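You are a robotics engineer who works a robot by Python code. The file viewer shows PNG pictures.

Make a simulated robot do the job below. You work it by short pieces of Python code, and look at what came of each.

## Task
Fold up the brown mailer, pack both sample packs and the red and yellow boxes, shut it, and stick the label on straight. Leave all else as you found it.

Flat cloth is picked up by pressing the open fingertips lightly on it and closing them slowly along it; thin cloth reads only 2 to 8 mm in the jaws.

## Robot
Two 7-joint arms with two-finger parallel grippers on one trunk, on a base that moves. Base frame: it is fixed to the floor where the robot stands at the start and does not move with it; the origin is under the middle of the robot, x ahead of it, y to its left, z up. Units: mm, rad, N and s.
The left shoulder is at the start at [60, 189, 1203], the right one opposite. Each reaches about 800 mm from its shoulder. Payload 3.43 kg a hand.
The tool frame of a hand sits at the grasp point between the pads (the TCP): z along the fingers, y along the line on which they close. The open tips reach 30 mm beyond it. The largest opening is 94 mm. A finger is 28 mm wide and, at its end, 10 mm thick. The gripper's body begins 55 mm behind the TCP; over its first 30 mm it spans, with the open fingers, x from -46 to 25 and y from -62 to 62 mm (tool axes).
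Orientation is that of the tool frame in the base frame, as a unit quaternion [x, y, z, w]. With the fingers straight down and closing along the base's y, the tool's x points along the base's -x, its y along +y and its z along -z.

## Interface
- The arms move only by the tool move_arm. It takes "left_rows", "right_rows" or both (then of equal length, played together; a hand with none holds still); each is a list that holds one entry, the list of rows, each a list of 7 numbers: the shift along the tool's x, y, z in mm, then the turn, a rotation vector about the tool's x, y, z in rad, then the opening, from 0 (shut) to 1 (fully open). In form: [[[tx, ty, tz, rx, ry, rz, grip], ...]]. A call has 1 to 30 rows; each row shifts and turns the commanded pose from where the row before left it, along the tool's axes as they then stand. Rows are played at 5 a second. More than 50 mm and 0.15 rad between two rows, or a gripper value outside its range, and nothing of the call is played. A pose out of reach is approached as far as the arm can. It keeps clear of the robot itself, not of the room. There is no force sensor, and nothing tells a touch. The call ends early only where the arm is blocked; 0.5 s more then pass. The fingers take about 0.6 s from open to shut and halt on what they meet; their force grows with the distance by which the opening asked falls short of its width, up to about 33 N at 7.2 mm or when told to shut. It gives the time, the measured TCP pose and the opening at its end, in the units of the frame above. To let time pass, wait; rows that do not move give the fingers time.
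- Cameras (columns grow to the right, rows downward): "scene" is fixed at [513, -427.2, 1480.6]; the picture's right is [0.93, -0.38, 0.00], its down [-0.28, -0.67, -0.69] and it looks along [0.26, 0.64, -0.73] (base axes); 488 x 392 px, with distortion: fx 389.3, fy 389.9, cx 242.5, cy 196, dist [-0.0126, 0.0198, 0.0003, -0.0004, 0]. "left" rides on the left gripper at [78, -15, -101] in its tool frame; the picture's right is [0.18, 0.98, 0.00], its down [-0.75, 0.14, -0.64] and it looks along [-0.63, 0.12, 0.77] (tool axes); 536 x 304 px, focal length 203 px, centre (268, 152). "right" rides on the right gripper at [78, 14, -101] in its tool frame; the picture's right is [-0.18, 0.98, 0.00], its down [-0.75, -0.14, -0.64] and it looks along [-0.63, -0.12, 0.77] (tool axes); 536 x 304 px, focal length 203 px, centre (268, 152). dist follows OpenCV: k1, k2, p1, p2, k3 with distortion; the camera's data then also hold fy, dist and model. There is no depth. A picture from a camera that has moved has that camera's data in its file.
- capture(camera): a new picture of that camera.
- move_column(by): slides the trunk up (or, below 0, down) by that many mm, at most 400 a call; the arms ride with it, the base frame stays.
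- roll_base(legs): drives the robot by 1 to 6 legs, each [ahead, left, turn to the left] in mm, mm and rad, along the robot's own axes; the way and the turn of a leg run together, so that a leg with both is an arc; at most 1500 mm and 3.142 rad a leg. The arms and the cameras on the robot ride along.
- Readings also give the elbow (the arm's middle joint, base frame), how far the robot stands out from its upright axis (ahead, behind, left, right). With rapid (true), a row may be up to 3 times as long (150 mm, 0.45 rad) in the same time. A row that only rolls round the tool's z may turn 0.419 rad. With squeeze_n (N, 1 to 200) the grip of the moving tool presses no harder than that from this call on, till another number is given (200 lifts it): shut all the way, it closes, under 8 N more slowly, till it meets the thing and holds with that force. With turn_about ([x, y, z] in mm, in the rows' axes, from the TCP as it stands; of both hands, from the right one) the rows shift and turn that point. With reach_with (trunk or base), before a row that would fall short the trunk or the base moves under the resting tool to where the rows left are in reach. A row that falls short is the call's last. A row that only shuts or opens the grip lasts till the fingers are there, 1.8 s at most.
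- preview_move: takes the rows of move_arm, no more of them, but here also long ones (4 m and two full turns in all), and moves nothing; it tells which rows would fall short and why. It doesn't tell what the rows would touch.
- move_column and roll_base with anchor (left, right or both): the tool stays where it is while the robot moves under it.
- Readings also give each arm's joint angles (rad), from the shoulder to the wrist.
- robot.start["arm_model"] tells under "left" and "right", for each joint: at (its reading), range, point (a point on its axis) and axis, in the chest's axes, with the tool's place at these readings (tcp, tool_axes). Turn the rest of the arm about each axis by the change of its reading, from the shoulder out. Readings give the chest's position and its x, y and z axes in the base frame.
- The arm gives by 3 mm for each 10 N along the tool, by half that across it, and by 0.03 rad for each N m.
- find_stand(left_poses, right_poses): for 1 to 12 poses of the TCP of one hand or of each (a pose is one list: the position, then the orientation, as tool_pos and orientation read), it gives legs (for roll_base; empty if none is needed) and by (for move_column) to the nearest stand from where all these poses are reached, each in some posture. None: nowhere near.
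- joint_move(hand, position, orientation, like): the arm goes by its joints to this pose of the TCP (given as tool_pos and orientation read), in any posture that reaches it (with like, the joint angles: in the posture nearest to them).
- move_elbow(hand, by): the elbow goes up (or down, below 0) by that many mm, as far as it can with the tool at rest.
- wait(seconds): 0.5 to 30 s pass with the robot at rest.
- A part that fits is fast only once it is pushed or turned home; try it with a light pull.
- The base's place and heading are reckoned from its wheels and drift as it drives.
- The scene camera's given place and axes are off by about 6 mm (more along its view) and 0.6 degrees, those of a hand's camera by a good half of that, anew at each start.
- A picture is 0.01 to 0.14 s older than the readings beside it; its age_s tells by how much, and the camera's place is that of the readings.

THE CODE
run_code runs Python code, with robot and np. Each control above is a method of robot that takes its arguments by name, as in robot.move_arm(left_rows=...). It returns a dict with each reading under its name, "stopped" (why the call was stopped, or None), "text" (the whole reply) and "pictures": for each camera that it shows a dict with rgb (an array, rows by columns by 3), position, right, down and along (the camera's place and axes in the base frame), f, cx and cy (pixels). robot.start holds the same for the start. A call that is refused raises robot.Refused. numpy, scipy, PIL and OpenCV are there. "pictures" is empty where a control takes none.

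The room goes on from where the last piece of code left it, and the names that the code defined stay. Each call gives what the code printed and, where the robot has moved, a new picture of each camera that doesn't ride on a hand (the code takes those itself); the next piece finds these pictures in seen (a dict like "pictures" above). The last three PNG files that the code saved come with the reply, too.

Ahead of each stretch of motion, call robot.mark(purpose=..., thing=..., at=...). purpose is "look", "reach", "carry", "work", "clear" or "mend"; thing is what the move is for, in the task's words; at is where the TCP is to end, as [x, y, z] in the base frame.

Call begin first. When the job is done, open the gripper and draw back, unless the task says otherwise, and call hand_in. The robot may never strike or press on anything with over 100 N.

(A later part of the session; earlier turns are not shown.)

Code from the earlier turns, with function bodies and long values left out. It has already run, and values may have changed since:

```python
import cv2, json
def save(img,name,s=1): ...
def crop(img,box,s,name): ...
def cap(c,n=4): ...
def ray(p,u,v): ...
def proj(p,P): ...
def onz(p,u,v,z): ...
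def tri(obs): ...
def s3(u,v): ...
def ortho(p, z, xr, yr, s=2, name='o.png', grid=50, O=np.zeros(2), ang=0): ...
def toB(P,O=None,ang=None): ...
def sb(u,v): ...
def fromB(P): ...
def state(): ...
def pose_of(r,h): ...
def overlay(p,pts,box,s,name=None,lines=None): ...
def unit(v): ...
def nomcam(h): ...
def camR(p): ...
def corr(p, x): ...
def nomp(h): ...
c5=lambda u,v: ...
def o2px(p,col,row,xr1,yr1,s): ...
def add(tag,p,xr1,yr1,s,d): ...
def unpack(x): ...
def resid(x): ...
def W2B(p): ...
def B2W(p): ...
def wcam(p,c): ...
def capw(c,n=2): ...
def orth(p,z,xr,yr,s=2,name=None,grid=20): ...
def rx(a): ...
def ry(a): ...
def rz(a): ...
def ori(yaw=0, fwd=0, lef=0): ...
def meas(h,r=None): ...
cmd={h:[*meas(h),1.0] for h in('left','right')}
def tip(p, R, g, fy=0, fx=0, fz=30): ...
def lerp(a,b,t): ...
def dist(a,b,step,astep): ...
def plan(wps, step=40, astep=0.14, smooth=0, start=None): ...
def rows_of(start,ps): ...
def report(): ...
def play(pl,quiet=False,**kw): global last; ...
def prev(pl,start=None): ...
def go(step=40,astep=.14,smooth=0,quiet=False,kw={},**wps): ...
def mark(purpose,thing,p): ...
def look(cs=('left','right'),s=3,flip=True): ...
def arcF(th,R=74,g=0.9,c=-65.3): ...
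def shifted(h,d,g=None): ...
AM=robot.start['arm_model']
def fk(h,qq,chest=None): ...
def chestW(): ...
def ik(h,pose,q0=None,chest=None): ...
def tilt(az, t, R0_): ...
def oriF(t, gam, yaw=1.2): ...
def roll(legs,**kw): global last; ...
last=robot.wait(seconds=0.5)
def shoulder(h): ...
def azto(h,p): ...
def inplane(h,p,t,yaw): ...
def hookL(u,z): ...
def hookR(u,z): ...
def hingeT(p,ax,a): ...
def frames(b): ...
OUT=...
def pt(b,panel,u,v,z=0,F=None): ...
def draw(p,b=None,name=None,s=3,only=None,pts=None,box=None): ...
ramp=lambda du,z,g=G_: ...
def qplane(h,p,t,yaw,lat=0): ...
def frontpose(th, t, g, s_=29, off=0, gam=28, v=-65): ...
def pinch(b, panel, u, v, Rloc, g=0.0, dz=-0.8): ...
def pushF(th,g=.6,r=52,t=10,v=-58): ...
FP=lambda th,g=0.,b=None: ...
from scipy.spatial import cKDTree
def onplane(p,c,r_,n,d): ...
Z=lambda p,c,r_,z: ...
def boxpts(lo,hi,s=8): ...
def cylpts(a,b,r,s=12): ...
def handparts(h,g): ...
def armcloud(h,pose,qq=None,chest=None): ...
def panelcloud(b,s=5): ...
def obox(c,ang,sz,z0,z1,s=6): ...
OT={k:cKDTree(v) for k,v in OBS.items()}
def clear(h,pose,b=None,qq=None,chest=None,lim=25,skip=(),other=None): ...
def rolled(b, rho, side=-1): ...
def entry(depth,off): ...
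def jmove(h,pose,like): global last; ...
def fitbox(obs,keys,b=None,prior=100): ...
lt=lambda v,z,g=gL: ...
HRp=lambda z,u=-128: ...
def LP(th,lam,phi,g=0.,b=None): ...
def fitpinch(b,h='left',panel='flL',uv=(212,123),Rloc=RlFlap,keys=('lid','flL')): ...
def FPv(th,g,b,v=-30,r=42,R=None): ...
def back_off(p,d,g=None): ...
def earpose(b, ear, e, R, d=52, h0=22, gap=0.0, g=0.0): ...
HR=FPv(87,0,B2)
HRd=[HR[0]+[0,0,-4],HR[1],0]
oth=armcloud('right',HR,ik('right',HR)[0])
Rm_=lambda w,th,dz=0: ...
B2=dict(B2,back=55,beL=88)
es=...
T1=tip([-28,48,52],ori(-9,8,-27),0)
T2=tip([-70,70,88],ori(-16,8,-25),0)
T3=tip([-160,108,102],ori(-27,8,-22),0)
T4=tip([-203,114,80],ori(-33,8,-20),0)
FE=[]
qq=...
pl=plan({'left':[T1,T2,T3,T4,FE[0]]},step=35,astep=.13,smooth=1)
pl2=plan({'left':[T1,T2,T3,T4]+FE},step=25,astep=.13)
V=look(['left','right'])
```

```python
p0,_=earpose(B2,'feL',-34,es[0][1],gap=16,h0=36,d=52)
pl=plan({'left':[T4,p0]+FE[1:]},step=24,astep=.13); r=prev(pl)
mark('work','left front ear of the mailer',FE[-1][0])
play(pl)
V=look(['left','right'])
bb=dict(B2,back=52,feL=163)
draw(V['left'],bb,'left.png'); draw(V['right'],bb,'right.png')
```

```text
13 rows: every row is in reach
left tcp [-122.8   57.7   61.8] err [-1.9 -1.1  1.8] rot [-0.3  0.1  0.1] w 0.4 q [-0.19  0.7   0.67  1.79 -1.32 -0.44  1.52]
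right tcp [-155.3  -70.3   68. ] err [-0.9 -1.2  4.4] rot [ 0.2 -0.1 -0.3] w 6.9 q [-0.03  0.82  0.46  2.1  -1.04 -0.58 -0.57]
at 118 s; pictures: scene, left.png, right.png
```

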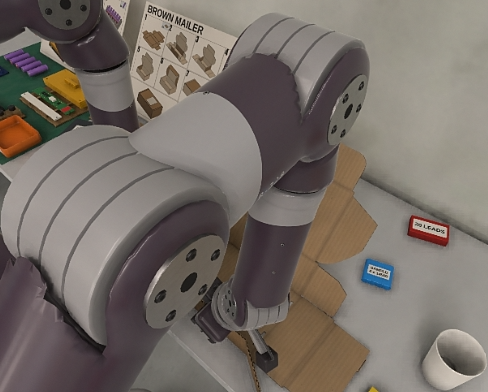

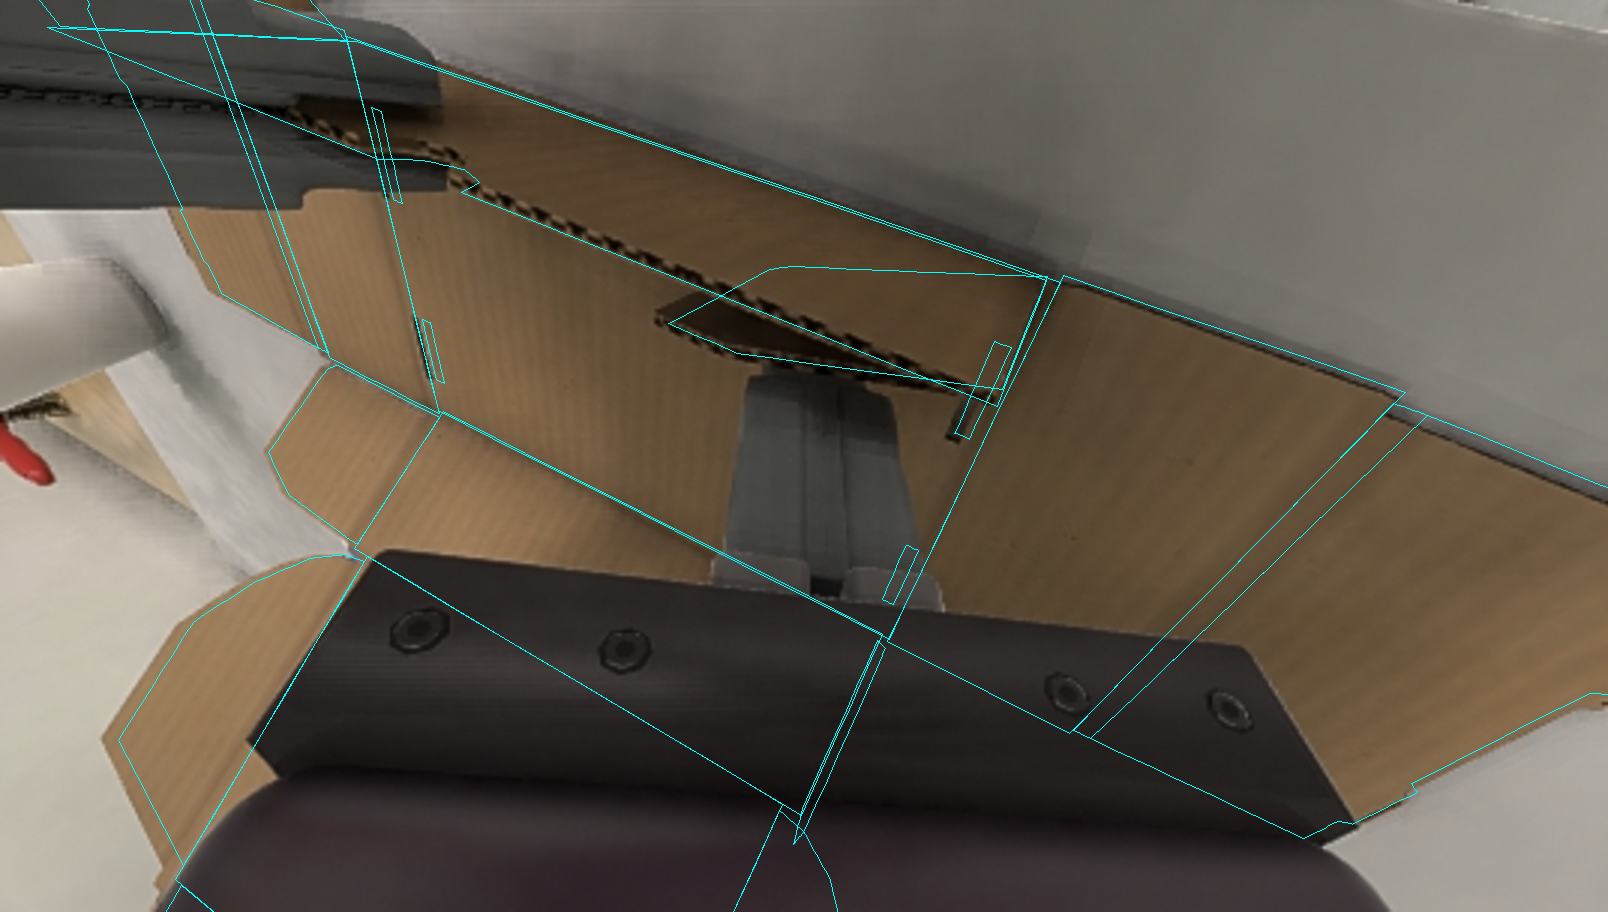

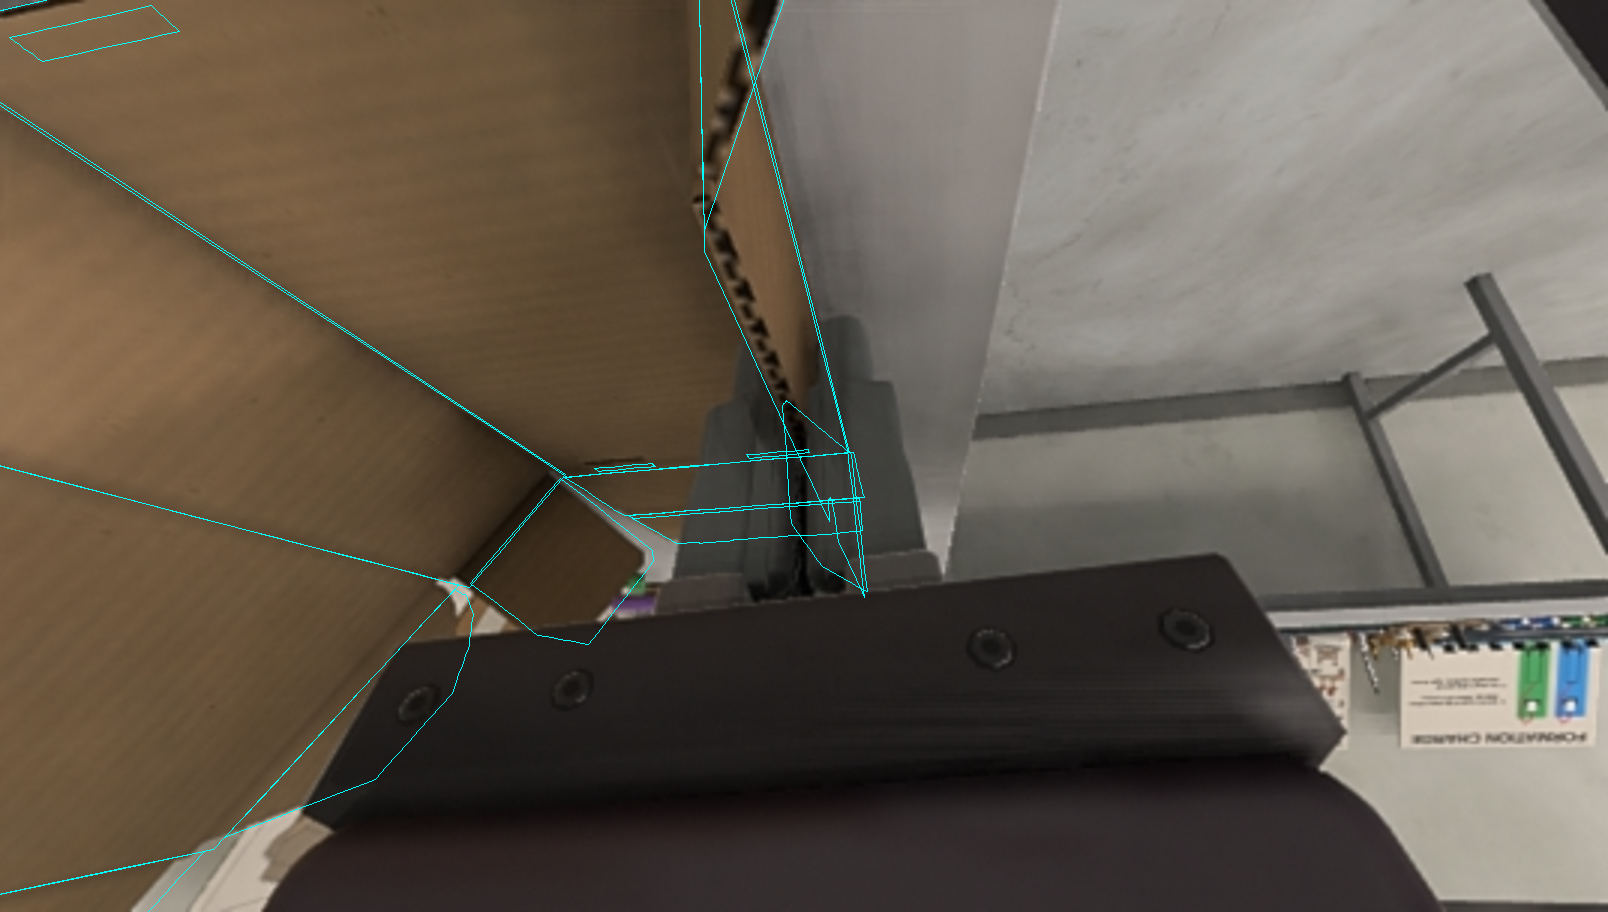

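```python
def RlB(gam,s=-1):
    g=np.radians(gam); z=np.array([-np.sin(g),-s*np.cos(g),0]); x=np.array([np.cos(g),-s*np.sin(g),0]); return np.c_[x,np.cross(z,x),z]
polys={k:np.array(OUT[k][0],np.float32) for k in('back','beR','flR','lid')}
gx,gz=np.meshgrid(np.arange(-13,14,2.),np.arange(-45,0,2.))
res=[]
for gam in range(10,56,5):
    R=RlB(gam); best=None
    for r_ in np.arange(30,85,2.):
        for v_ in np.arange(-112,-70,2.):
            t=np.array([75.8+r_,v_]); X=R[:2,0]; Zz=R[:2,2]
            palm=[t-85*Zz+x*X for x in np.linspace(-46,25,15)]+[t-z*Zz+25*X for z in (95,105,118)]+[t-z*Zz-46*X for z in (95,105,118)]
            cl=min(-cv2.pointPolygonTest(polys[k],tuple(map(float,p)),True) for p in palm for k in polys)
            if cl<4: continue
            P=t+gx.reshape(-1,1)*X+gz.reshape(-1,1)*Zz
            a=((P[:,0]<148.5)&(P[:,1]>-115)).sum()*4
            if best is None or a>best[0]: best=(a,r_,v_,round(cl,1))
    print(gam,best)
```

```text
10 (np.int64(304), np.float64(58.0), np.float64(-104.0), 4.1)
15 (np.int64(328), np.float64(60.0), np.float64(-102.0), 4.2)
20 (np.int64(404), np.float64(58.0), np.float64(-100.0), 4.5)
25 (np.int64(480), np.float64(56.0), np.float64(-98.0), 5.3)
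30 (np.int64(484), np.float64(44.0), np.float64(-100.0), 4.5)
35 (np.int64(440), np.float64(36.0), np.float64(-102.0), 4.9)
40 (np.int64(324), np.float64(30.0), np.float64(-106.0), 4.5)
45 None
50 None
55 None
at 118 s; pictures: none, as the robot has not moved
```

```python
def RlB(gam,s=-1,cam=1):
    g=np.radians(gam); z=np.array([-np.sin(g),-s*np.cos(g),0]); x=cam*np.array([np.cos(g),-s*np.sin(g),0]); return np.c_[x,np.cross(z,x),z]
for gam in range(20,56,5):
    R=RlB(gam,cam=-1); best=None
    for r_ in np.arange(14,85,2.):
        for v_ in np.arange(-116,-70,2.):
            t=np.array([75.8+r_,v_]); X=R[:2,0]; Zz=R[:2,2]
            palm=[t-85*Zz+x*X for x in np.linspace(-46,25,15)]+[t-z*Zz+25*X for z in (95,105,118)]+[t-z*Zz-46*X for z in (95,105,118)]
            cl=min(-cv2.pointPolygonTest(polys[k],tuple(map(float,p)),True) for p in palm for k in polys)
            if cl<4: continue
            P=t+gx.reshape(-1,1)*X+gz.reshape(-1,1)*Zz
            a=((P[:,0]<148.5)&(P[:,1]>-115)).sum()*4
            if best is None or a>best[0]: best=(a,r_,v_,round(cl,1))
    print(gam,best)
print(AM['right']['range'])
for cam,gam,r_,v_ in((1,30,44,-100),):
  for bv in(-24,0,20):
    for th in(70,85):
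        bb=dict(B2,v=bv,back=th,lid=0); p=pinch(bb,'back',75.8+r_,v_,RlB(gam,cam=cam),.9 if th==70 else 0)
        for q0 in (last['right_joint angles'],[.3,1,-.3,1.4,-2,-1,-2.5],[.3,1,-.3,1.4,2,-1,2.5]):
            qq,er=ik('right',p,q0); print(bv,th,qq.round(2),round(er,1),clear('right',p,None,qq,lim=40))
```

```text
20 (np.int64(324), np.float64(48.0), np.float64(-104.0), 4.8)
25 (np.int64(280), np.float64(38.0), np.float64(-106.0), 4.5)
30 (np.int64(164), np.float64(26.0), np.float64(-110.0), 4.1)
35 (np.int64(84), np.float64(18.0), np.float64(-114.0), 4.2)
40 None
45 None
50 None
55 None
[[-2.25147, 2.25147], [-0.31416, 2.70526], [-0.45379, 1.65806], [0.03491, 2.56563], [-2.86234, 2.86234], [-2.00713, 0.95993], [-3.00197, 3.00197]]
-24 70 [ 0.31  1.56  0.05  0.94 -2.25 -1.41 -2.23] 0.0 finger-table 12, body-table 23, body-blue 32, wrist-cup 7, fore-cup 28
-24 70 [ 0.31  1.66 -0.16  1.07 -2.24 -1.41 -2.25] 0.0 finger-table 12, body-table 23, body-blue 32, wrist-cup 7, fore-cup 28
-24 70 [ 0.19  1.92 -0.22  0.42  2.84 -1.99  2.98] 370.2 finger-table 12, body-table 23, body-blue 32, wrist-cup 7
-24 85 [ 0.34  1.37  0.2   1.15 -2.13 -1.24 -2.64] 0.0 wrist-cup 12
-24 85 [ 0.34  1.51 -0.09  1.33 -2.12 -1.23 -2.66] 0.0 wrist-cup 12
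-24 85 [ 0.2   1.95 -0.21  0.34  2.84 -1.99  2.98] 364.3 wrist-cup 12
0 70 [ 0.27  1.53  0.08  0.98 -2.2  -1.37 -2.25] 0.0 finger-table 12, body-table 23, body-blue 32, wrist-cup 25
0 70 [ 0.27  1.64 -0.15  1.12 -2.2  -1.36 -2.26] 0.0 finger-table 12, body-table 23, body-blue 32, wrist-cup 25
0 70 [ 0.15  1.91 -0.21  0.43  2.84 -1.99  2.98] 380.3 finger-table 12, body-table 23, body-blue 32, wrist-cup 25
0 85 [ 0.29  1.35  0.23  1.18 -2.08 -1.21 -2.65] 0.0 wrist-cup 30
0 85 [ 0.29  1.49 -0.07  1.37 -2.07 -1.2  -2.68] 0.0 wrist-cup 30
0 85 [ 0.15  1.95 -0.21  0.34  2.84 -1.99  2.98] 374.8 wrist-cup 30
20 70 [ 0.23  1.51  0.1   1.01 -2.17 -1.34 -2.25] 0.0 finger-table 12, body-table 23, body-blue 33
20 70 [ 0.23  1.62 -0.14  1.15 -2.16 -1.33 -2.27] 0.0 finger-table 12, body-table 23, body-blue 33
20 70 [ 0.11  1.91 -0.22  0.43  2.84 -1.99  2.98] 388.8 finger-table 12, body-table 23, body-blue 33
20 85 [ 0.25  1.33  0.25  1.2  -2.03 -1.19 -2.66] 0.0 
20 85 [ 0.25  1.48 -0.06  1.4  -2.02 -1.17 -2.69] 0.0 
20 85 [ 0.11  1.95 -0.21  0.33  2.84 -1.99  2.98] 383.5
at 118 s; pictures: none, as the robot has not moved
```

```python
S=seen['scene']; S=capw('scene'); save(S['rgb'],'scene.png',3)
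obs=[(V['left'],'flR',269,-170,102,740),(V['left'],'flR',212,-170,180,622),(V['left'],'beR',131,-187,264,450),(V['left'],'back',148.5,-115,352,545),(V['left'],'bot',75.8,-118,436,412),(V['left'],'outL',-77.5,191.5,1405,399),(V['left'],'bot',-75.8,118,1060,283),(V['left'],'inL',70.6,268.5,1303,838),(V['left'],'front',-149,115,995,402),(V['right'],'back',148.5,115,457,582),(V['right'],'bot',75.8,118,556,471)]
b3=fitbox(obs,['u','v','yaw','back','lid'],dict(B2,back=52))
draw(S,b3,'scene.png')
def mind(h,pose,b,panels,parts):
    cl=armcloud(h,pose); pc=panelcloud(b,3); T=cKDTree(np.vstack([pc[k] for k in panels]))
    return min(T.query(cl[p])[0].min() for p in parts)
bb=dict(b3,v=0)
for gam,r_,v_ in((30,44,-100),(30,42,-102),(30,40,-104),(33,38,-103),(35,36,-102),(35,34,-104),(27,48,-101)):
    for th in(66,70,74):
        p=pinch(dict(bb,back=th),'back',75.8+r_,v_,RlB(gam),.8); cl=armcloud('right',p)
        print(gam,r_,v_,th,'body-ear %.0f body-flap %.0f fing %.0f'%(mind('right',p,bb,['beR'],['body']),mind('right',p,bb,['flR'],['body']),mind('right',p,bb,['beR','flR','back','lid','bot','outR'],['finger'])),'ztab f %.0f b %.0f'%(cl['finger'][:,2].min()+1.6,cl['body'][:,2].min()+1.6),'cup %.0f'%OT['cup'].query(cl['wrist'])[0].min())
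```

```text
{'u': -75.9, 'v': -25.1, 'yaw': -0.7, 'back': 50.8, 'lid': 1.4} res px [-0.7 -0.4  1.4 -1.1  1.2 -0.2  0.8  0.3  0.1 -1.4 -1.2 -1.4 -0.4  0.  -1.7  0.1  0.1  1.7  2.8  1.2  3.3  1.8]
30 44 -100 66 body-ear 6 body-flap 6 fing 17 ztab f 10 b 18 cup 23
30 44 -100 70 body-ear 6 body-flap 4 fing 10 ztab f 14 b 23 cup 24
30 44 -100 74 body-ear 6 body-flap 3 fing 4 ztab f 18 b 29 cup 24
30 42 -102 66 body-ear 6 body-flap 8 fing 18 ztab f 8 b 16 cup 20
30 42 -102 70 body-ear 8 body-flap 7 fing 12 ztab f 12 b 22 cup 21
30 42 -102 74 body-ear 8 body-flap 5 fing 6 ztab f 16 b 27 cup 22
30 40 -104 66 body-ear 7 body-flap 11 fing 20 ztab f 6 b 15 cup 18
30 40 -104 70 body-ear 8 body-flap 10 fing 14 ztab f 10 b 20 cup 19
30 40 -104 74 body-ear 8 body-flap 8 fing 8 ztab f 14 b 25 cup 19
33 38 -103 66 body-ear 7 body-flap 7 fing 19 ztab f 5 b 17 cup 29
33 38 -103 70 body-ear 8 body-flap 6 fing 13 ztab f 9 b 23 cup 29
33 38 -103 74 body-ear 8 body-flap 4 fing 7 ztab f 12 b 28 cup 29
35 36 -102 66 body-ear 7 body-flap 5 fing 18 ztab f 3 b 19 cup 36
35 36 -102 70 body-ear 7 body-flap 4 fing 12 ztab f 7 b 24 cup 36
35 36 -102 74 body-ear 7 body-flap 3 fing 6 ztab f 11 b 29 cup 37
35 34 -104 66 body-ear 6 body-flap 7 fing 20 ztab f 1 b 17 cup 33
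35 34 -104 70 body-ear 8 body-flap 6 fing 14 ztab f 5 b 22 cup 33
35 34 -104 74 body-ear 8 body-flap 4 fing 9 ztab f 9 b 27 cup 34
27 48 -101 66 body-ear 7 body-flap 9 fing 17 ztab f 13 b 17 cup 14
27 48 -101 70 body-ear 8 body-flap 7 fing 10 ztab f 17 b 22 cup 14
27 48 -101 74 body-ear 7 body-flap 6 fing 4 ztab f 21 b 28 cup 16
at 118 s; pictures: scene.png
```

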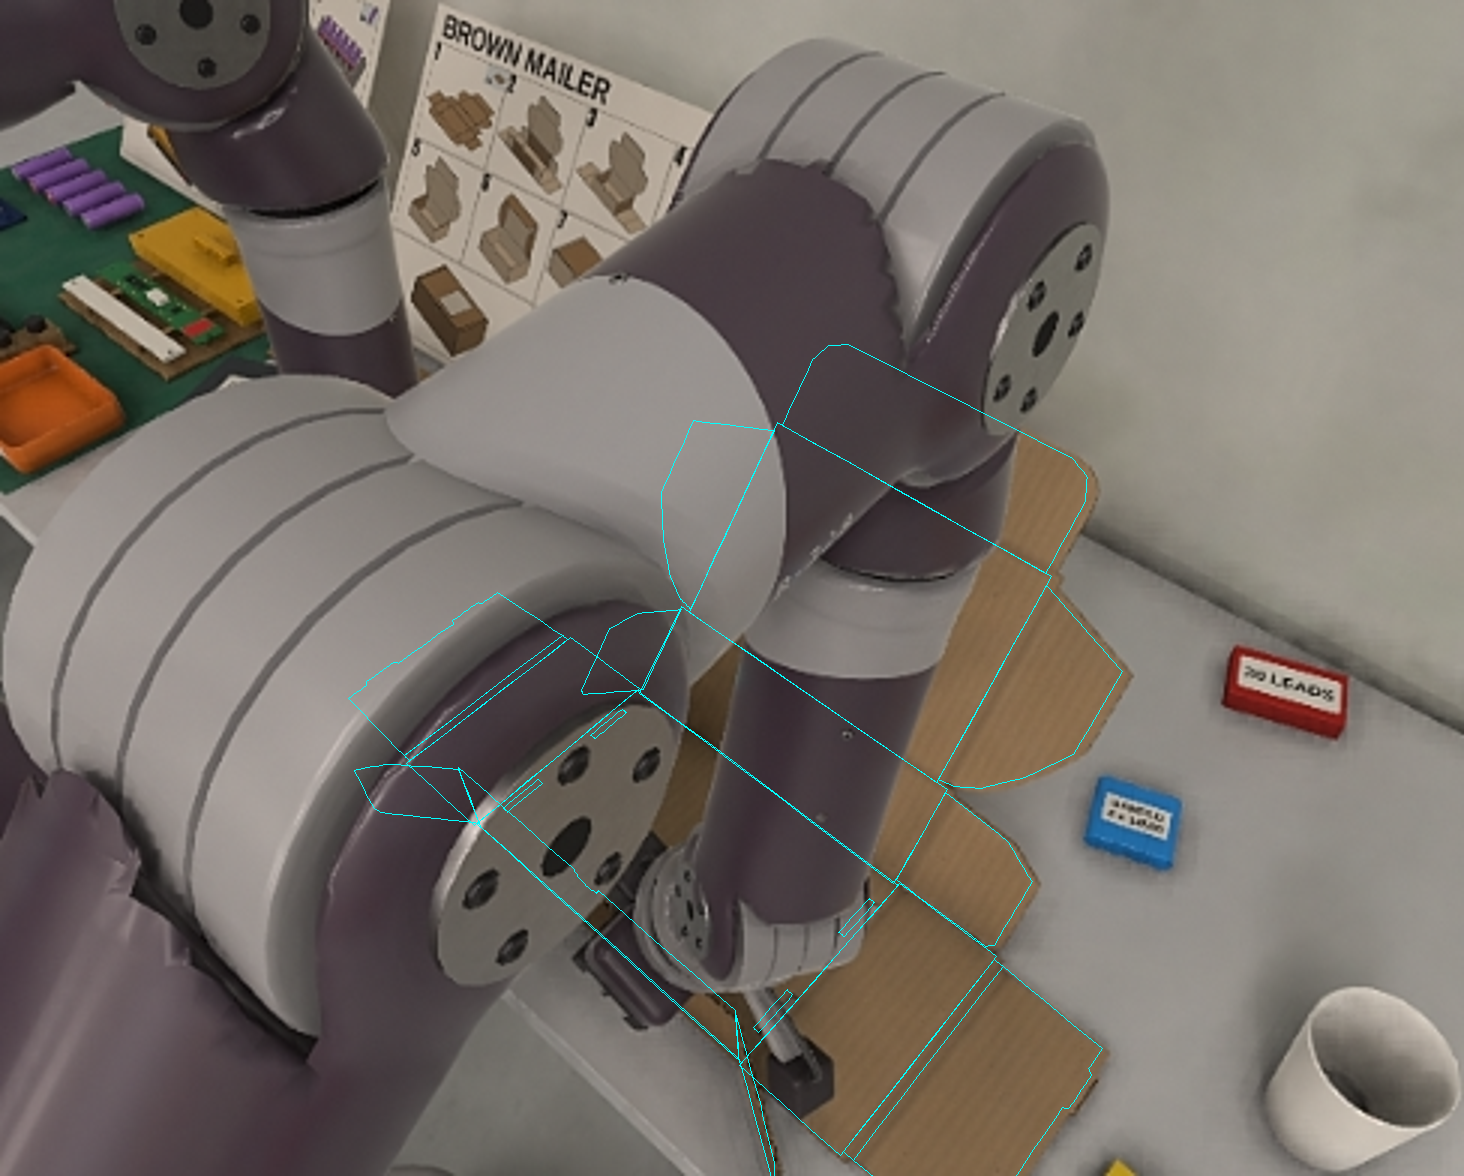

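```python
B2=dict(b3,feL=88,beL=88,front=87); B3=dict(B2,u=-80,v=-2,yaw=0); dB=np.array([B3['u']-B2['u'],B3['v']-B2['v'],0])
BP=lambda th,g,b,gam=31,r=42,v=-101,s=-1: pinch(dict(b,back=th),'back',75.8+r,v,RlB(gam,s),g)
HR3=FPv(87,0,dict(B3,u=B3['u']+.4,v=B3['v']+.6,yaw=.7))
La=[tip([-104,56,56],ori(0,0,-26),0),tip([-90,92,94],ori(0,0,-28),0),tip([-86,170,108],ori(0,0,-34),0)]
Ra=[lerp(HRd,HR,1),lerp(HR,HR3,.5),HR3]
plA=plan({'left':La,'right':Ra},step=35); r=prev(plA)
st={'left':La[-1],'right':[HR3[0],HR3[1],.4]}
Rb=[back_off(HR3,50,.45),tip([-140,-125,112],ori(60,0,30),.55),tip([-100,-165,122],ori(15,-3,33),.65),tip([-50,-185,112],ori(-35,-8,37),.75),BP(68,.8,B3,gam=47,r=92,v=-172)]
Rc_=[BP(68,.8,B3,gam=38,r=66,v=-136),BP(68,.8,B3)]
qq=last['right_joint angles']; s=st['right']
for p in Rb+Rc_:
    for t in(.5,1):
        pp=lerp(s,p,t); qq,er=ik('right',pp,qq); print(qq.round(2),round(er,1),clear('right',pp,dict(B3,front=80),qq,lim=30))
    s=p
Lh=tip([-85,286,62],ori(0,0,-44),0)
Lb=[lerp(La[-1],tip([-85,260,100],ori(0,0,-40),0),t) for t in(.33,.66,1)]+[tip([-85,280,82],ori(0,0,-42),0),Lh]
plB=plan({'left':Lb,'right':Rb},step=40,astep=.145,smooth=1,start=st)
r=prev({h:plA[h]+plB[h] for h in plA}); print(clear('left',Lh,B3,lim=50))
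```

```text
5 rows: every row is in reach
[-0.08  0.76  0.42  2.17 -1.07 -0.56 -0.5 ] 0.0 finger-front 12
[-0.04  0.7   0.38  2.24 -1.16 -0.54 -0.45] 0.0 finger-front 15
[ 0.11  0.75  0.22  2.29 -1.45 -0.51 -0.01] 0.0 finger-front 25
[ 0.24  0.78  0.09  2.3  -1.77 -0.52  0.48] 0.0 
[ 0.29  0.85 -0.01  2.23 -2.05 -0.58  1.11] 0.0 
[ 0.34  0.9  -0.07  2.13 -2.23 -0.68  1.66] 0.0 
[ 0.35  1.   -0.12  1.98 -2.38 -0.79  2.25] 0.0 
[ 0.36  1.11 -0.16  1.81 -2.45 -0.93  2.77] 0.0 
[ 0.38  1.21 -0.22  1.84 -2.19 -0.87  2.98] 65.3 finger-flR 30
[ 0.34  1.23 -0.22  2.02 -1.6  -0.7   2.98] 137.7 finger-flR 12
[ 0.33  1.28 -0.22  2.   -1.59 -0.77  2.98] 133.0 finger-beR 20, finger-flR 10, body-flR 30
[ 0.32  1.35 -0.22  1.97 -1.58 -0.85  2.98] 128.4 finger-back 23, finger-lid 26, finger-beR 19, finger-flR 10, body-flR 18
[ 0.31  1.4  -0.22  1.95 -1.56 -0.9   2.98] 124.1 finger-back 18, finger-lid 19, finger-beR 19, finger-flR 11, body-beR 29, body-flR 8, cam-flR 21
[ 0.29  1.46 -0.22  1.92 -1.54 -0.96  2.98] 120.1 finger-table 10, finger-back 18, finger-lid 19, finger-beR 19, finger-flR 14, body-beR 7, body-flR 5, wrist-cup 25, cam-flR 14
30 rows: right hand would fall short: row 24, 25, 26, 27, 28, 29, 30 (row 24: joint 7 at its end (1 is at the shoulder); short by 10.0 mm and 0.14 rad; another posture of the arm reaches the last pose; with reach_with the robot looks for a place from which the rows are in reach)
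body-stand 34, body-label 32
at 118 s; pictures: scene
```

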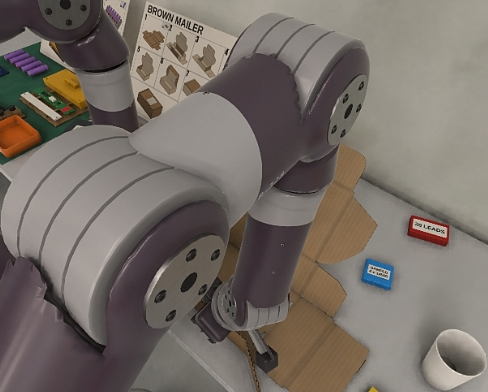

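```python
Rb=[back_off(HR3,50,.45),tip([-145,-125,110],ori(130,0,30),.55),tip([-115,-165,118],ori(175,-3,33),.65),tip([-60,-188,112],ori(222,-8,37),.75),BP(68,.8,B3,gam=47,r=92,v=-172)]
qq=last['right_joint angles']; s=st['right']
for p in Rb+Rc_:
    for t in(.5,1):
        pp=lerp(s,p,t); qq,er=ik('right',pp,qq); print(qq.round(2),round(er,1),clear('right',pp,dict(B3,front=80),qq,lim=30))
    s=p
plB=plan({'left':Lb,'right':Rb},step=40,astep=.148,smooth=1,start=st)
r=prev({h:plA[h]+plB[h] for h in plA})
```

```text
[-0.08  0.76  0.42  2.17 -1.07 -0.56 -0.5 ] 0.0 finger-front 12
[-0.04  0.7   0.38  2.24 -1.16 -0.54 -0.45] 0.0 finger-front 15
[ 0.12  0.68  0.33  2.23 -1.45 -0.51 -0.62] 0.0 finger-front 15, finger-feR 19
[ 0.24  0.69  0.27  2.21 -1.78 -0.52 -0.74] 0.0 
[ 0.31  0.72  0.24  2.13 -2.02 -0.58 -0.95] 0.0 
[ 0.36  0.75  0.2   2.03 -2.21 -0.66 -1.18] 0.0 
[ 0.37  0.85  0.17  1.87 -2.35 -0.79 -1.45] 0.0 
[ 0.37  0.95  0.12  1.69 -2.46 -0.92 -1.73] 0.0 
[ 0.34  1.16  0.04  1.4  -2.49 -1.13 -1.9 ] 0.0 
[ 0.3   1.46 -0.08  0.99 -2.53 -1.41 -2.03] 0.0 finger-flR 12
[ 0.3   1.48 -0.05  1.   -2.45 -1.4  -2.07] 0.0 finger-beR 20, finger-flR 10, body-flR 30
[ 0.29  1.51 -0.03  1.01 -2.37 -1.39 -2.12] 0.0 finger-back 23, finger-lid 26, finger-beR 19, finger-flR 10, body-flR 18
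[ 0.28  1.54 -0.01  1.01 -2.3  -1.38 -2.17] 0.0 finger-back 18, finger-lid 19, finger-beR 19, finger-flR 11, body-beR 29, body-flR 8, cam-flR 21
[ 0.27  1.58  0.    1.01 -2.23 -1.38 -2.21] 0.0 finger-table 10, finger-back 18, finger-lid 19, finger-beR 19, finger-flR 14, body-beR 7, body-flR 5, wrist-cup 25, cam-flR 14
26 rows: every row is in reach
at 118 s; pictures: scene
```

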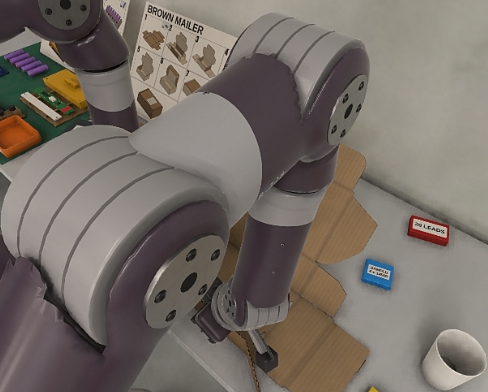

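```python
mark('clear','left front ear of the mailer',La[-1][0])
play(plA)
V=look(['left','right'])
draw(V['left'],B3,'left.png'); draw(V['right'],B3,'right.png')
```

```text
left tcp [-88.9 186.4 133. ] err [-2.9 -0.4  0.1] rot [-0.1  0.1  0.2] w 0.4 q [ 0.3   0.73  0.31  1.94 -2.06 -0.65  1.81]
right tcp [-159.5  -46.9   68.8] err [-1.1 -0.5  1.2] rot [ 0.2 -0.1 -0.1] w 6.9 q [-0.12  0.81  0.46  2.1  -0.99 -0.59 -0.55]
at 120 s; pictures: scene, left.png, right.png
```

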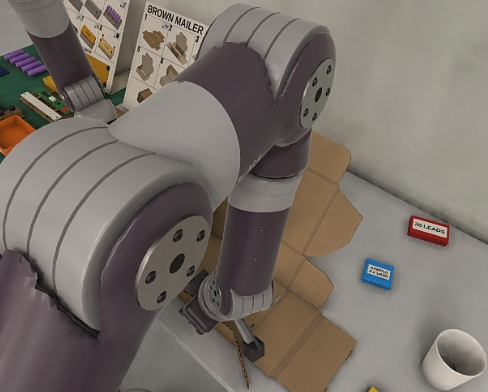

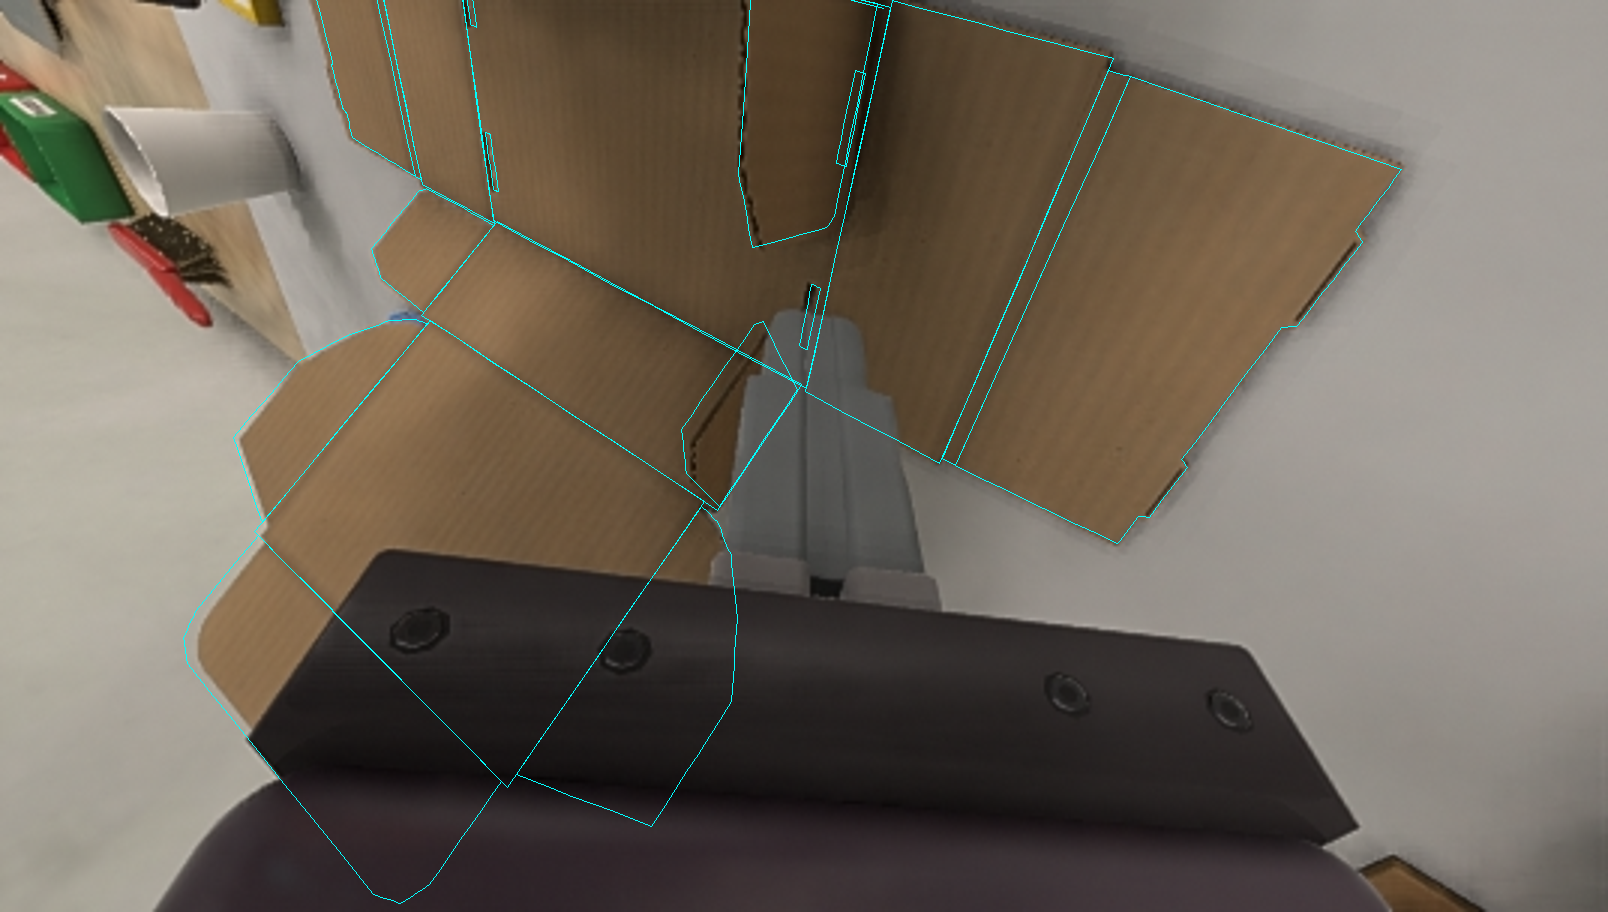

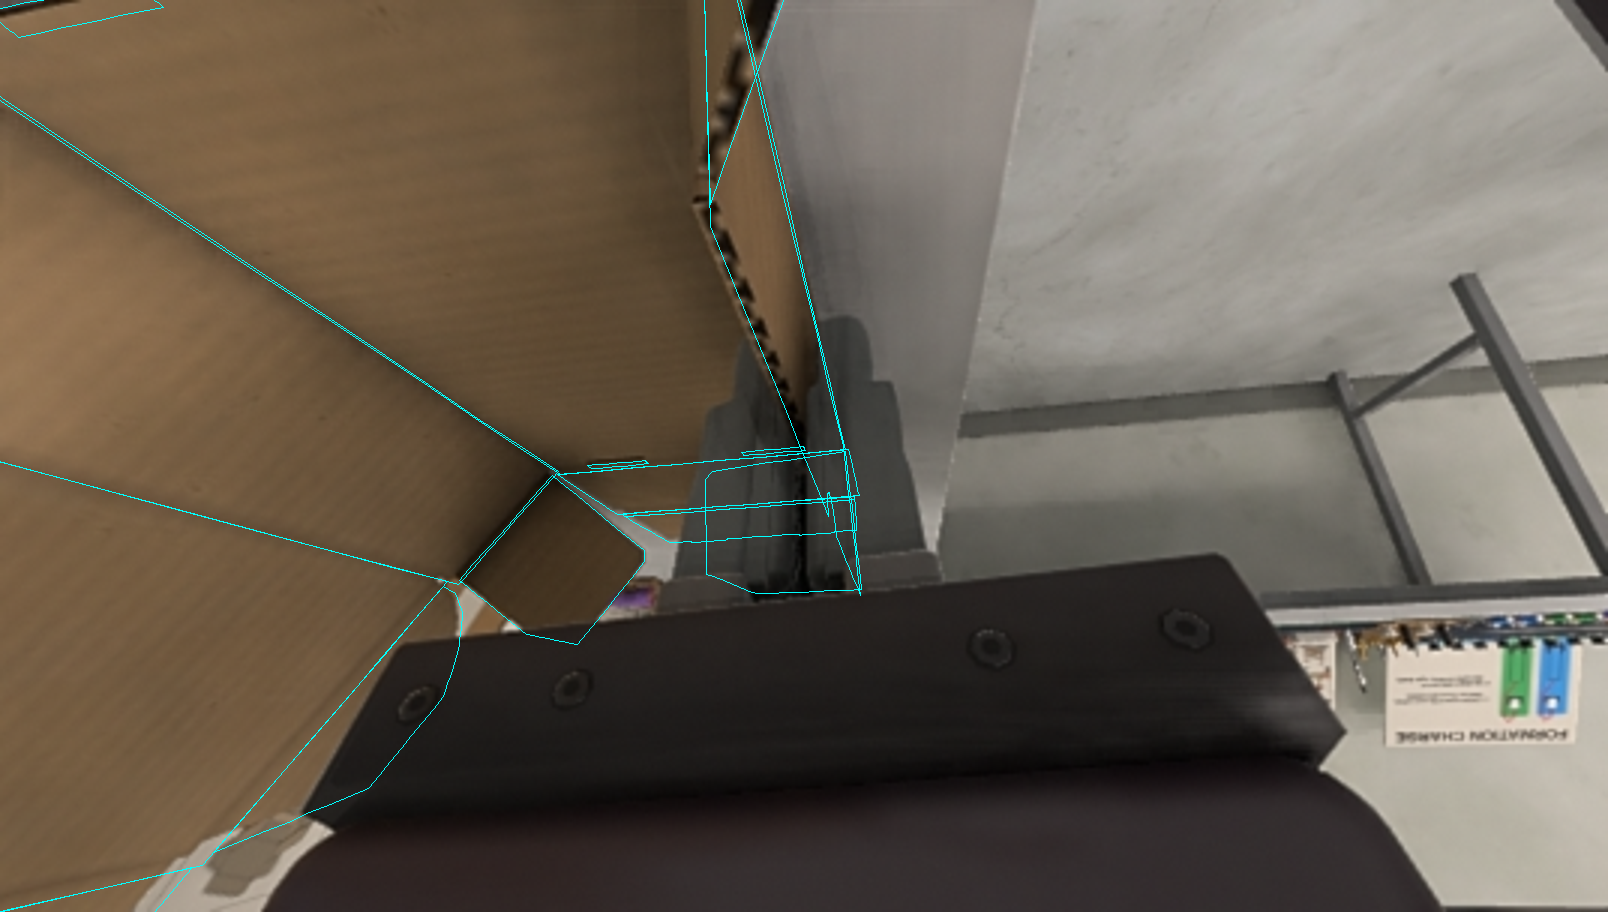

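```python
mark('clear','front wall of the mailer',Rb[0][0])
go(right=[st['right']],quiet=True)
mark('reach','back wall of the mailer',BP(68,0,B3)[0])
play(plB)
V=look(['left','right','scene'])
B3=dict(B3,front=80,beL=83)
draw(V['left'],B3,'left.png'); draw(V['right'],B3,'right.png'); draw(V['scene'],B3,'scene.png')
```

```text
left tcp [-87.6 306.9  83.3] err [-2.6  0.1 -0.3] rot [-0.  -0.   0.1] w 0.4 q [ 0.65  1.08  0.21  1.6  -2.39 -0.94  1.82]
right tcp [  39.  -196.5  106.4] err [ 0.5 -2.   1.6] rot [ 0.   0.2 -0.1] w 74.7 q [ 0.3   1.42 -0.03  0.98 -2.53 -1.41 -2.03]
at 126 s; pictures: scene, left.png, right.png, scene.png
```

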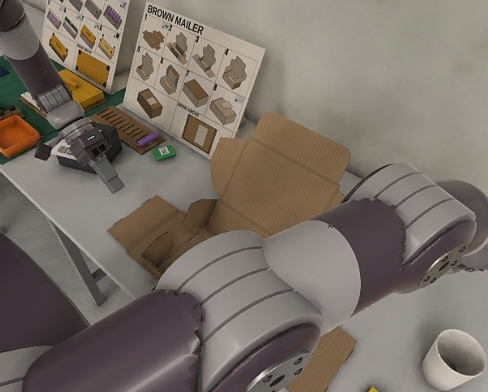

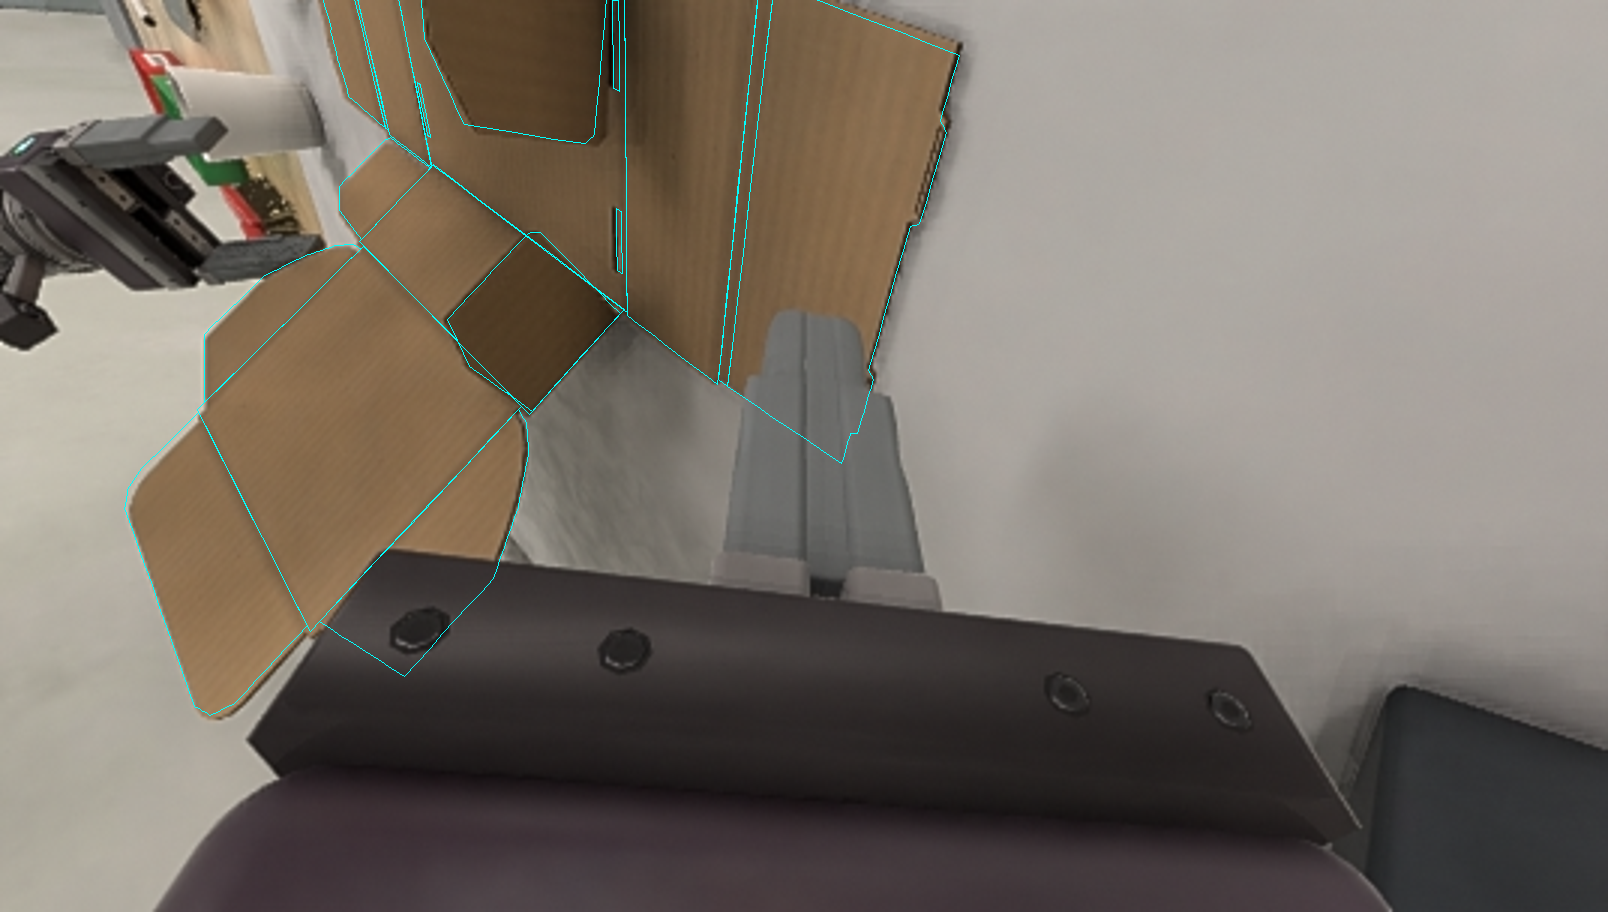

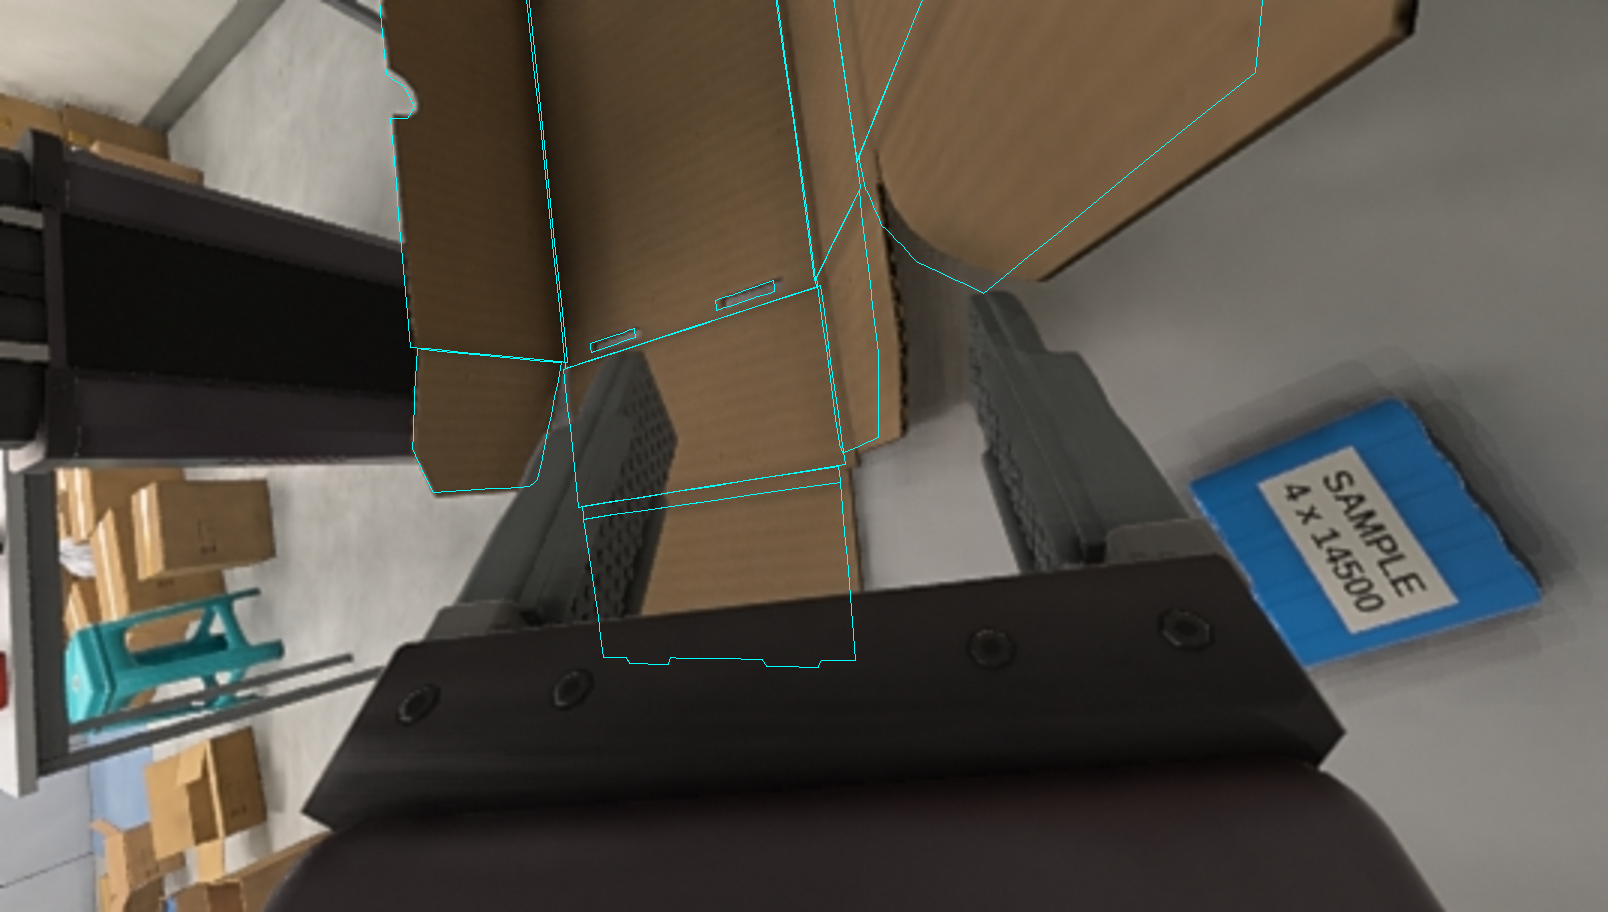

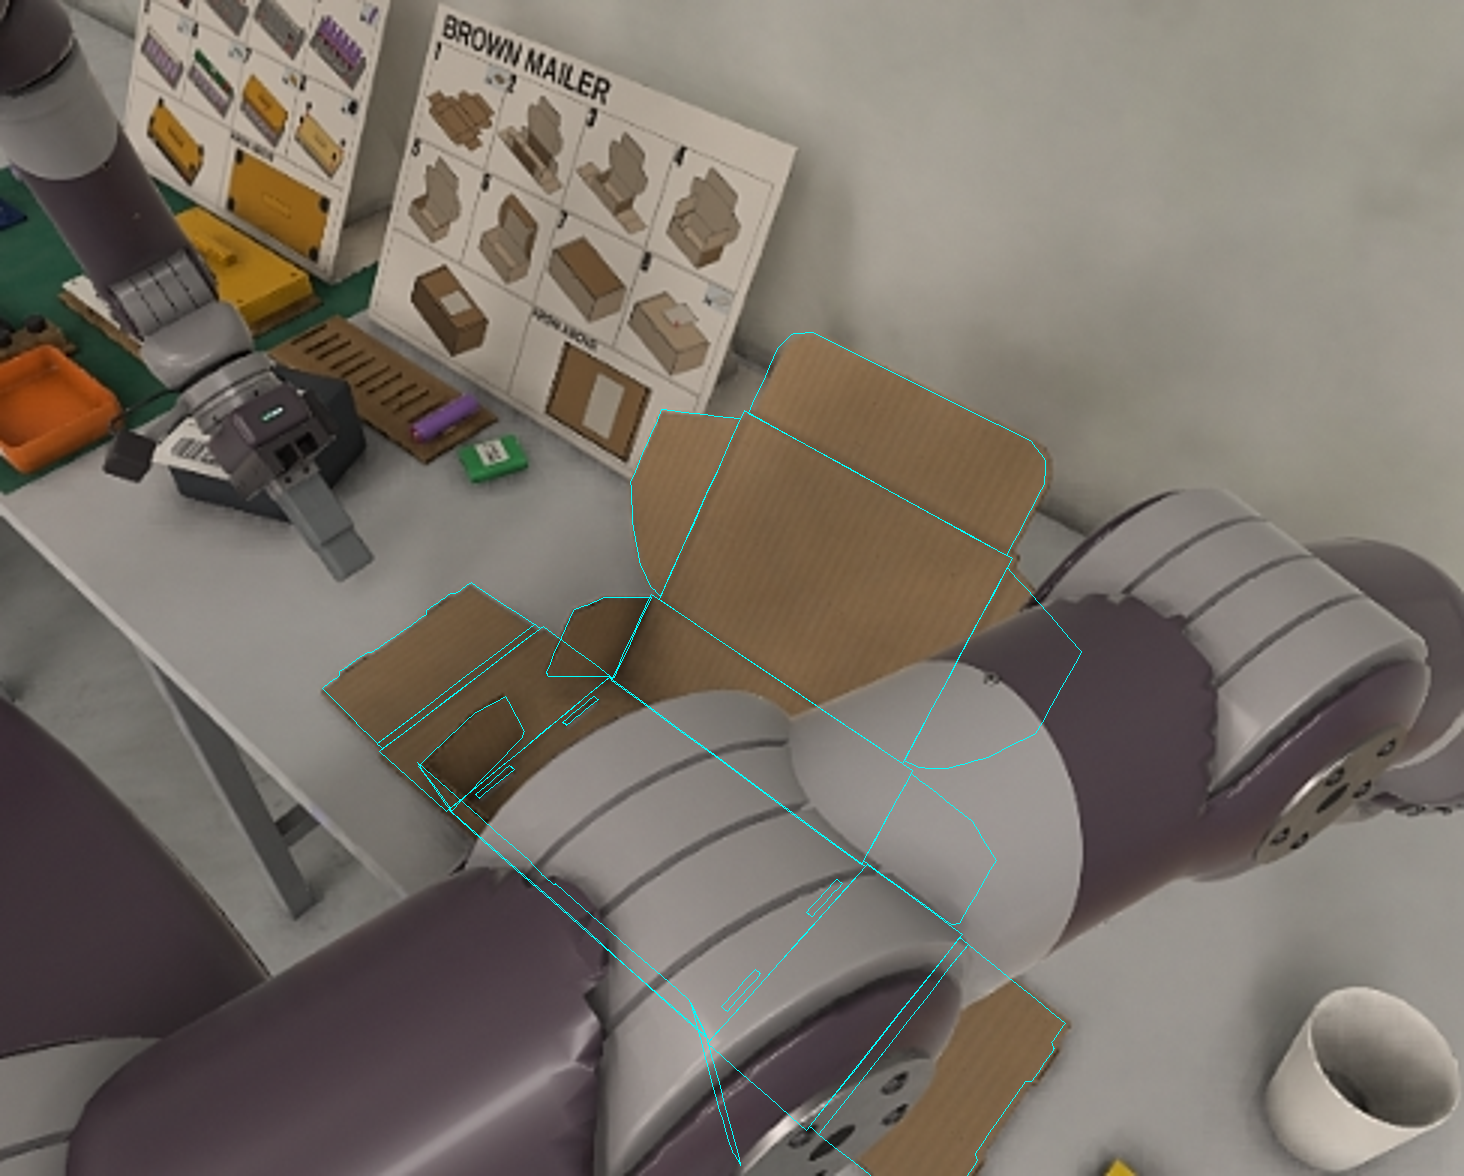

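```python
R_=V['right']
obs=[(R_,'beR',131,-187,906,435),(R_,'beR',143,-163,905,345),(R_,'back',148.5,-115,880,185),(R_,'flR',212,-170,1040,280),(R_,'flR',269,-170,1412,35),(R_,'bot',56,-112,780,283),(R_,'bot',25,-112,724,303),(R_,'bot',-25,-112,640,333),(R_,'outR',77.5,-191.5,860,466),(R_,'front',-149,-115,411,347),(R_,'front',-138.8,0,417,100)]
b4=fitbox(obs,['u','v','yaw','back','lid','flR','front','beR'],B3,prior=[30,30,3,10,5,10,10,10])
draw(R_,b4,'right.png')
for gam,r_,v_,th,g in((38,66,-136,66,.9),(38,62,-136,64,.9),(31,42,-101,66,.85),(31,42,-101,68,.85),(31,40,-103,67,.85)):
    p=BP(th,g,b4,gam,r_,v_); print(gam,r_,v_,th,clear('right',p,b4,lim=30))
print(clear('right',cmd['right'],b4,lim=30))
```

```text
{'u': -76.4, 'v': -2.3, 'yaw': 0.4, 'back': 49.4, 'lid': -1.4, 'flR': 0.4, 'front': 79.6, 'beR': -2.3} res px [-0.1 -0.9 -0.1  0.4  0.1 -1.8 -0.  -0.2 -0.   0.6  1.   0.2  0.1  0.3  0.6 -0.2 -1.2 -1.1  1.7  0.1  0.4  1.7]
38 66 -136 66 finger-back 28, finger-lid 29, finger-beR 23, finger-flR 13, body-flR 18
38 62 -136 64 finger-back 29, finger-beR 26, finger-flR 19, body-flR 18, cam-flR 26
31 42 -101 66 finger-table 7, finger-back 21, finger-lid 22, finger-beR 21, finger-flR 16, body-table 18, body-blue 26, body-beR 7, body-flR 6, wrist-cup 27, cam-flR 17
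31 42 -101 68 finger-table 9, finger-back 19, finger-lid 20, finger-beR 19, finger-flR 13, body-blue 28, body-beR 7, body-flR 5, wrist-cup 27, cam-flR 23
31 40 -103 67 finger-table 6, finger-back 21, finger-lid 22, finger-beR 20, finger-flR 16, body-table 17, body-blue 27, body-beR 8, body-flR 8, wrist-cup 24, cam-flR 19
finger-beR 28, finger-flR 10
at 126 s; pictures: right.png
```

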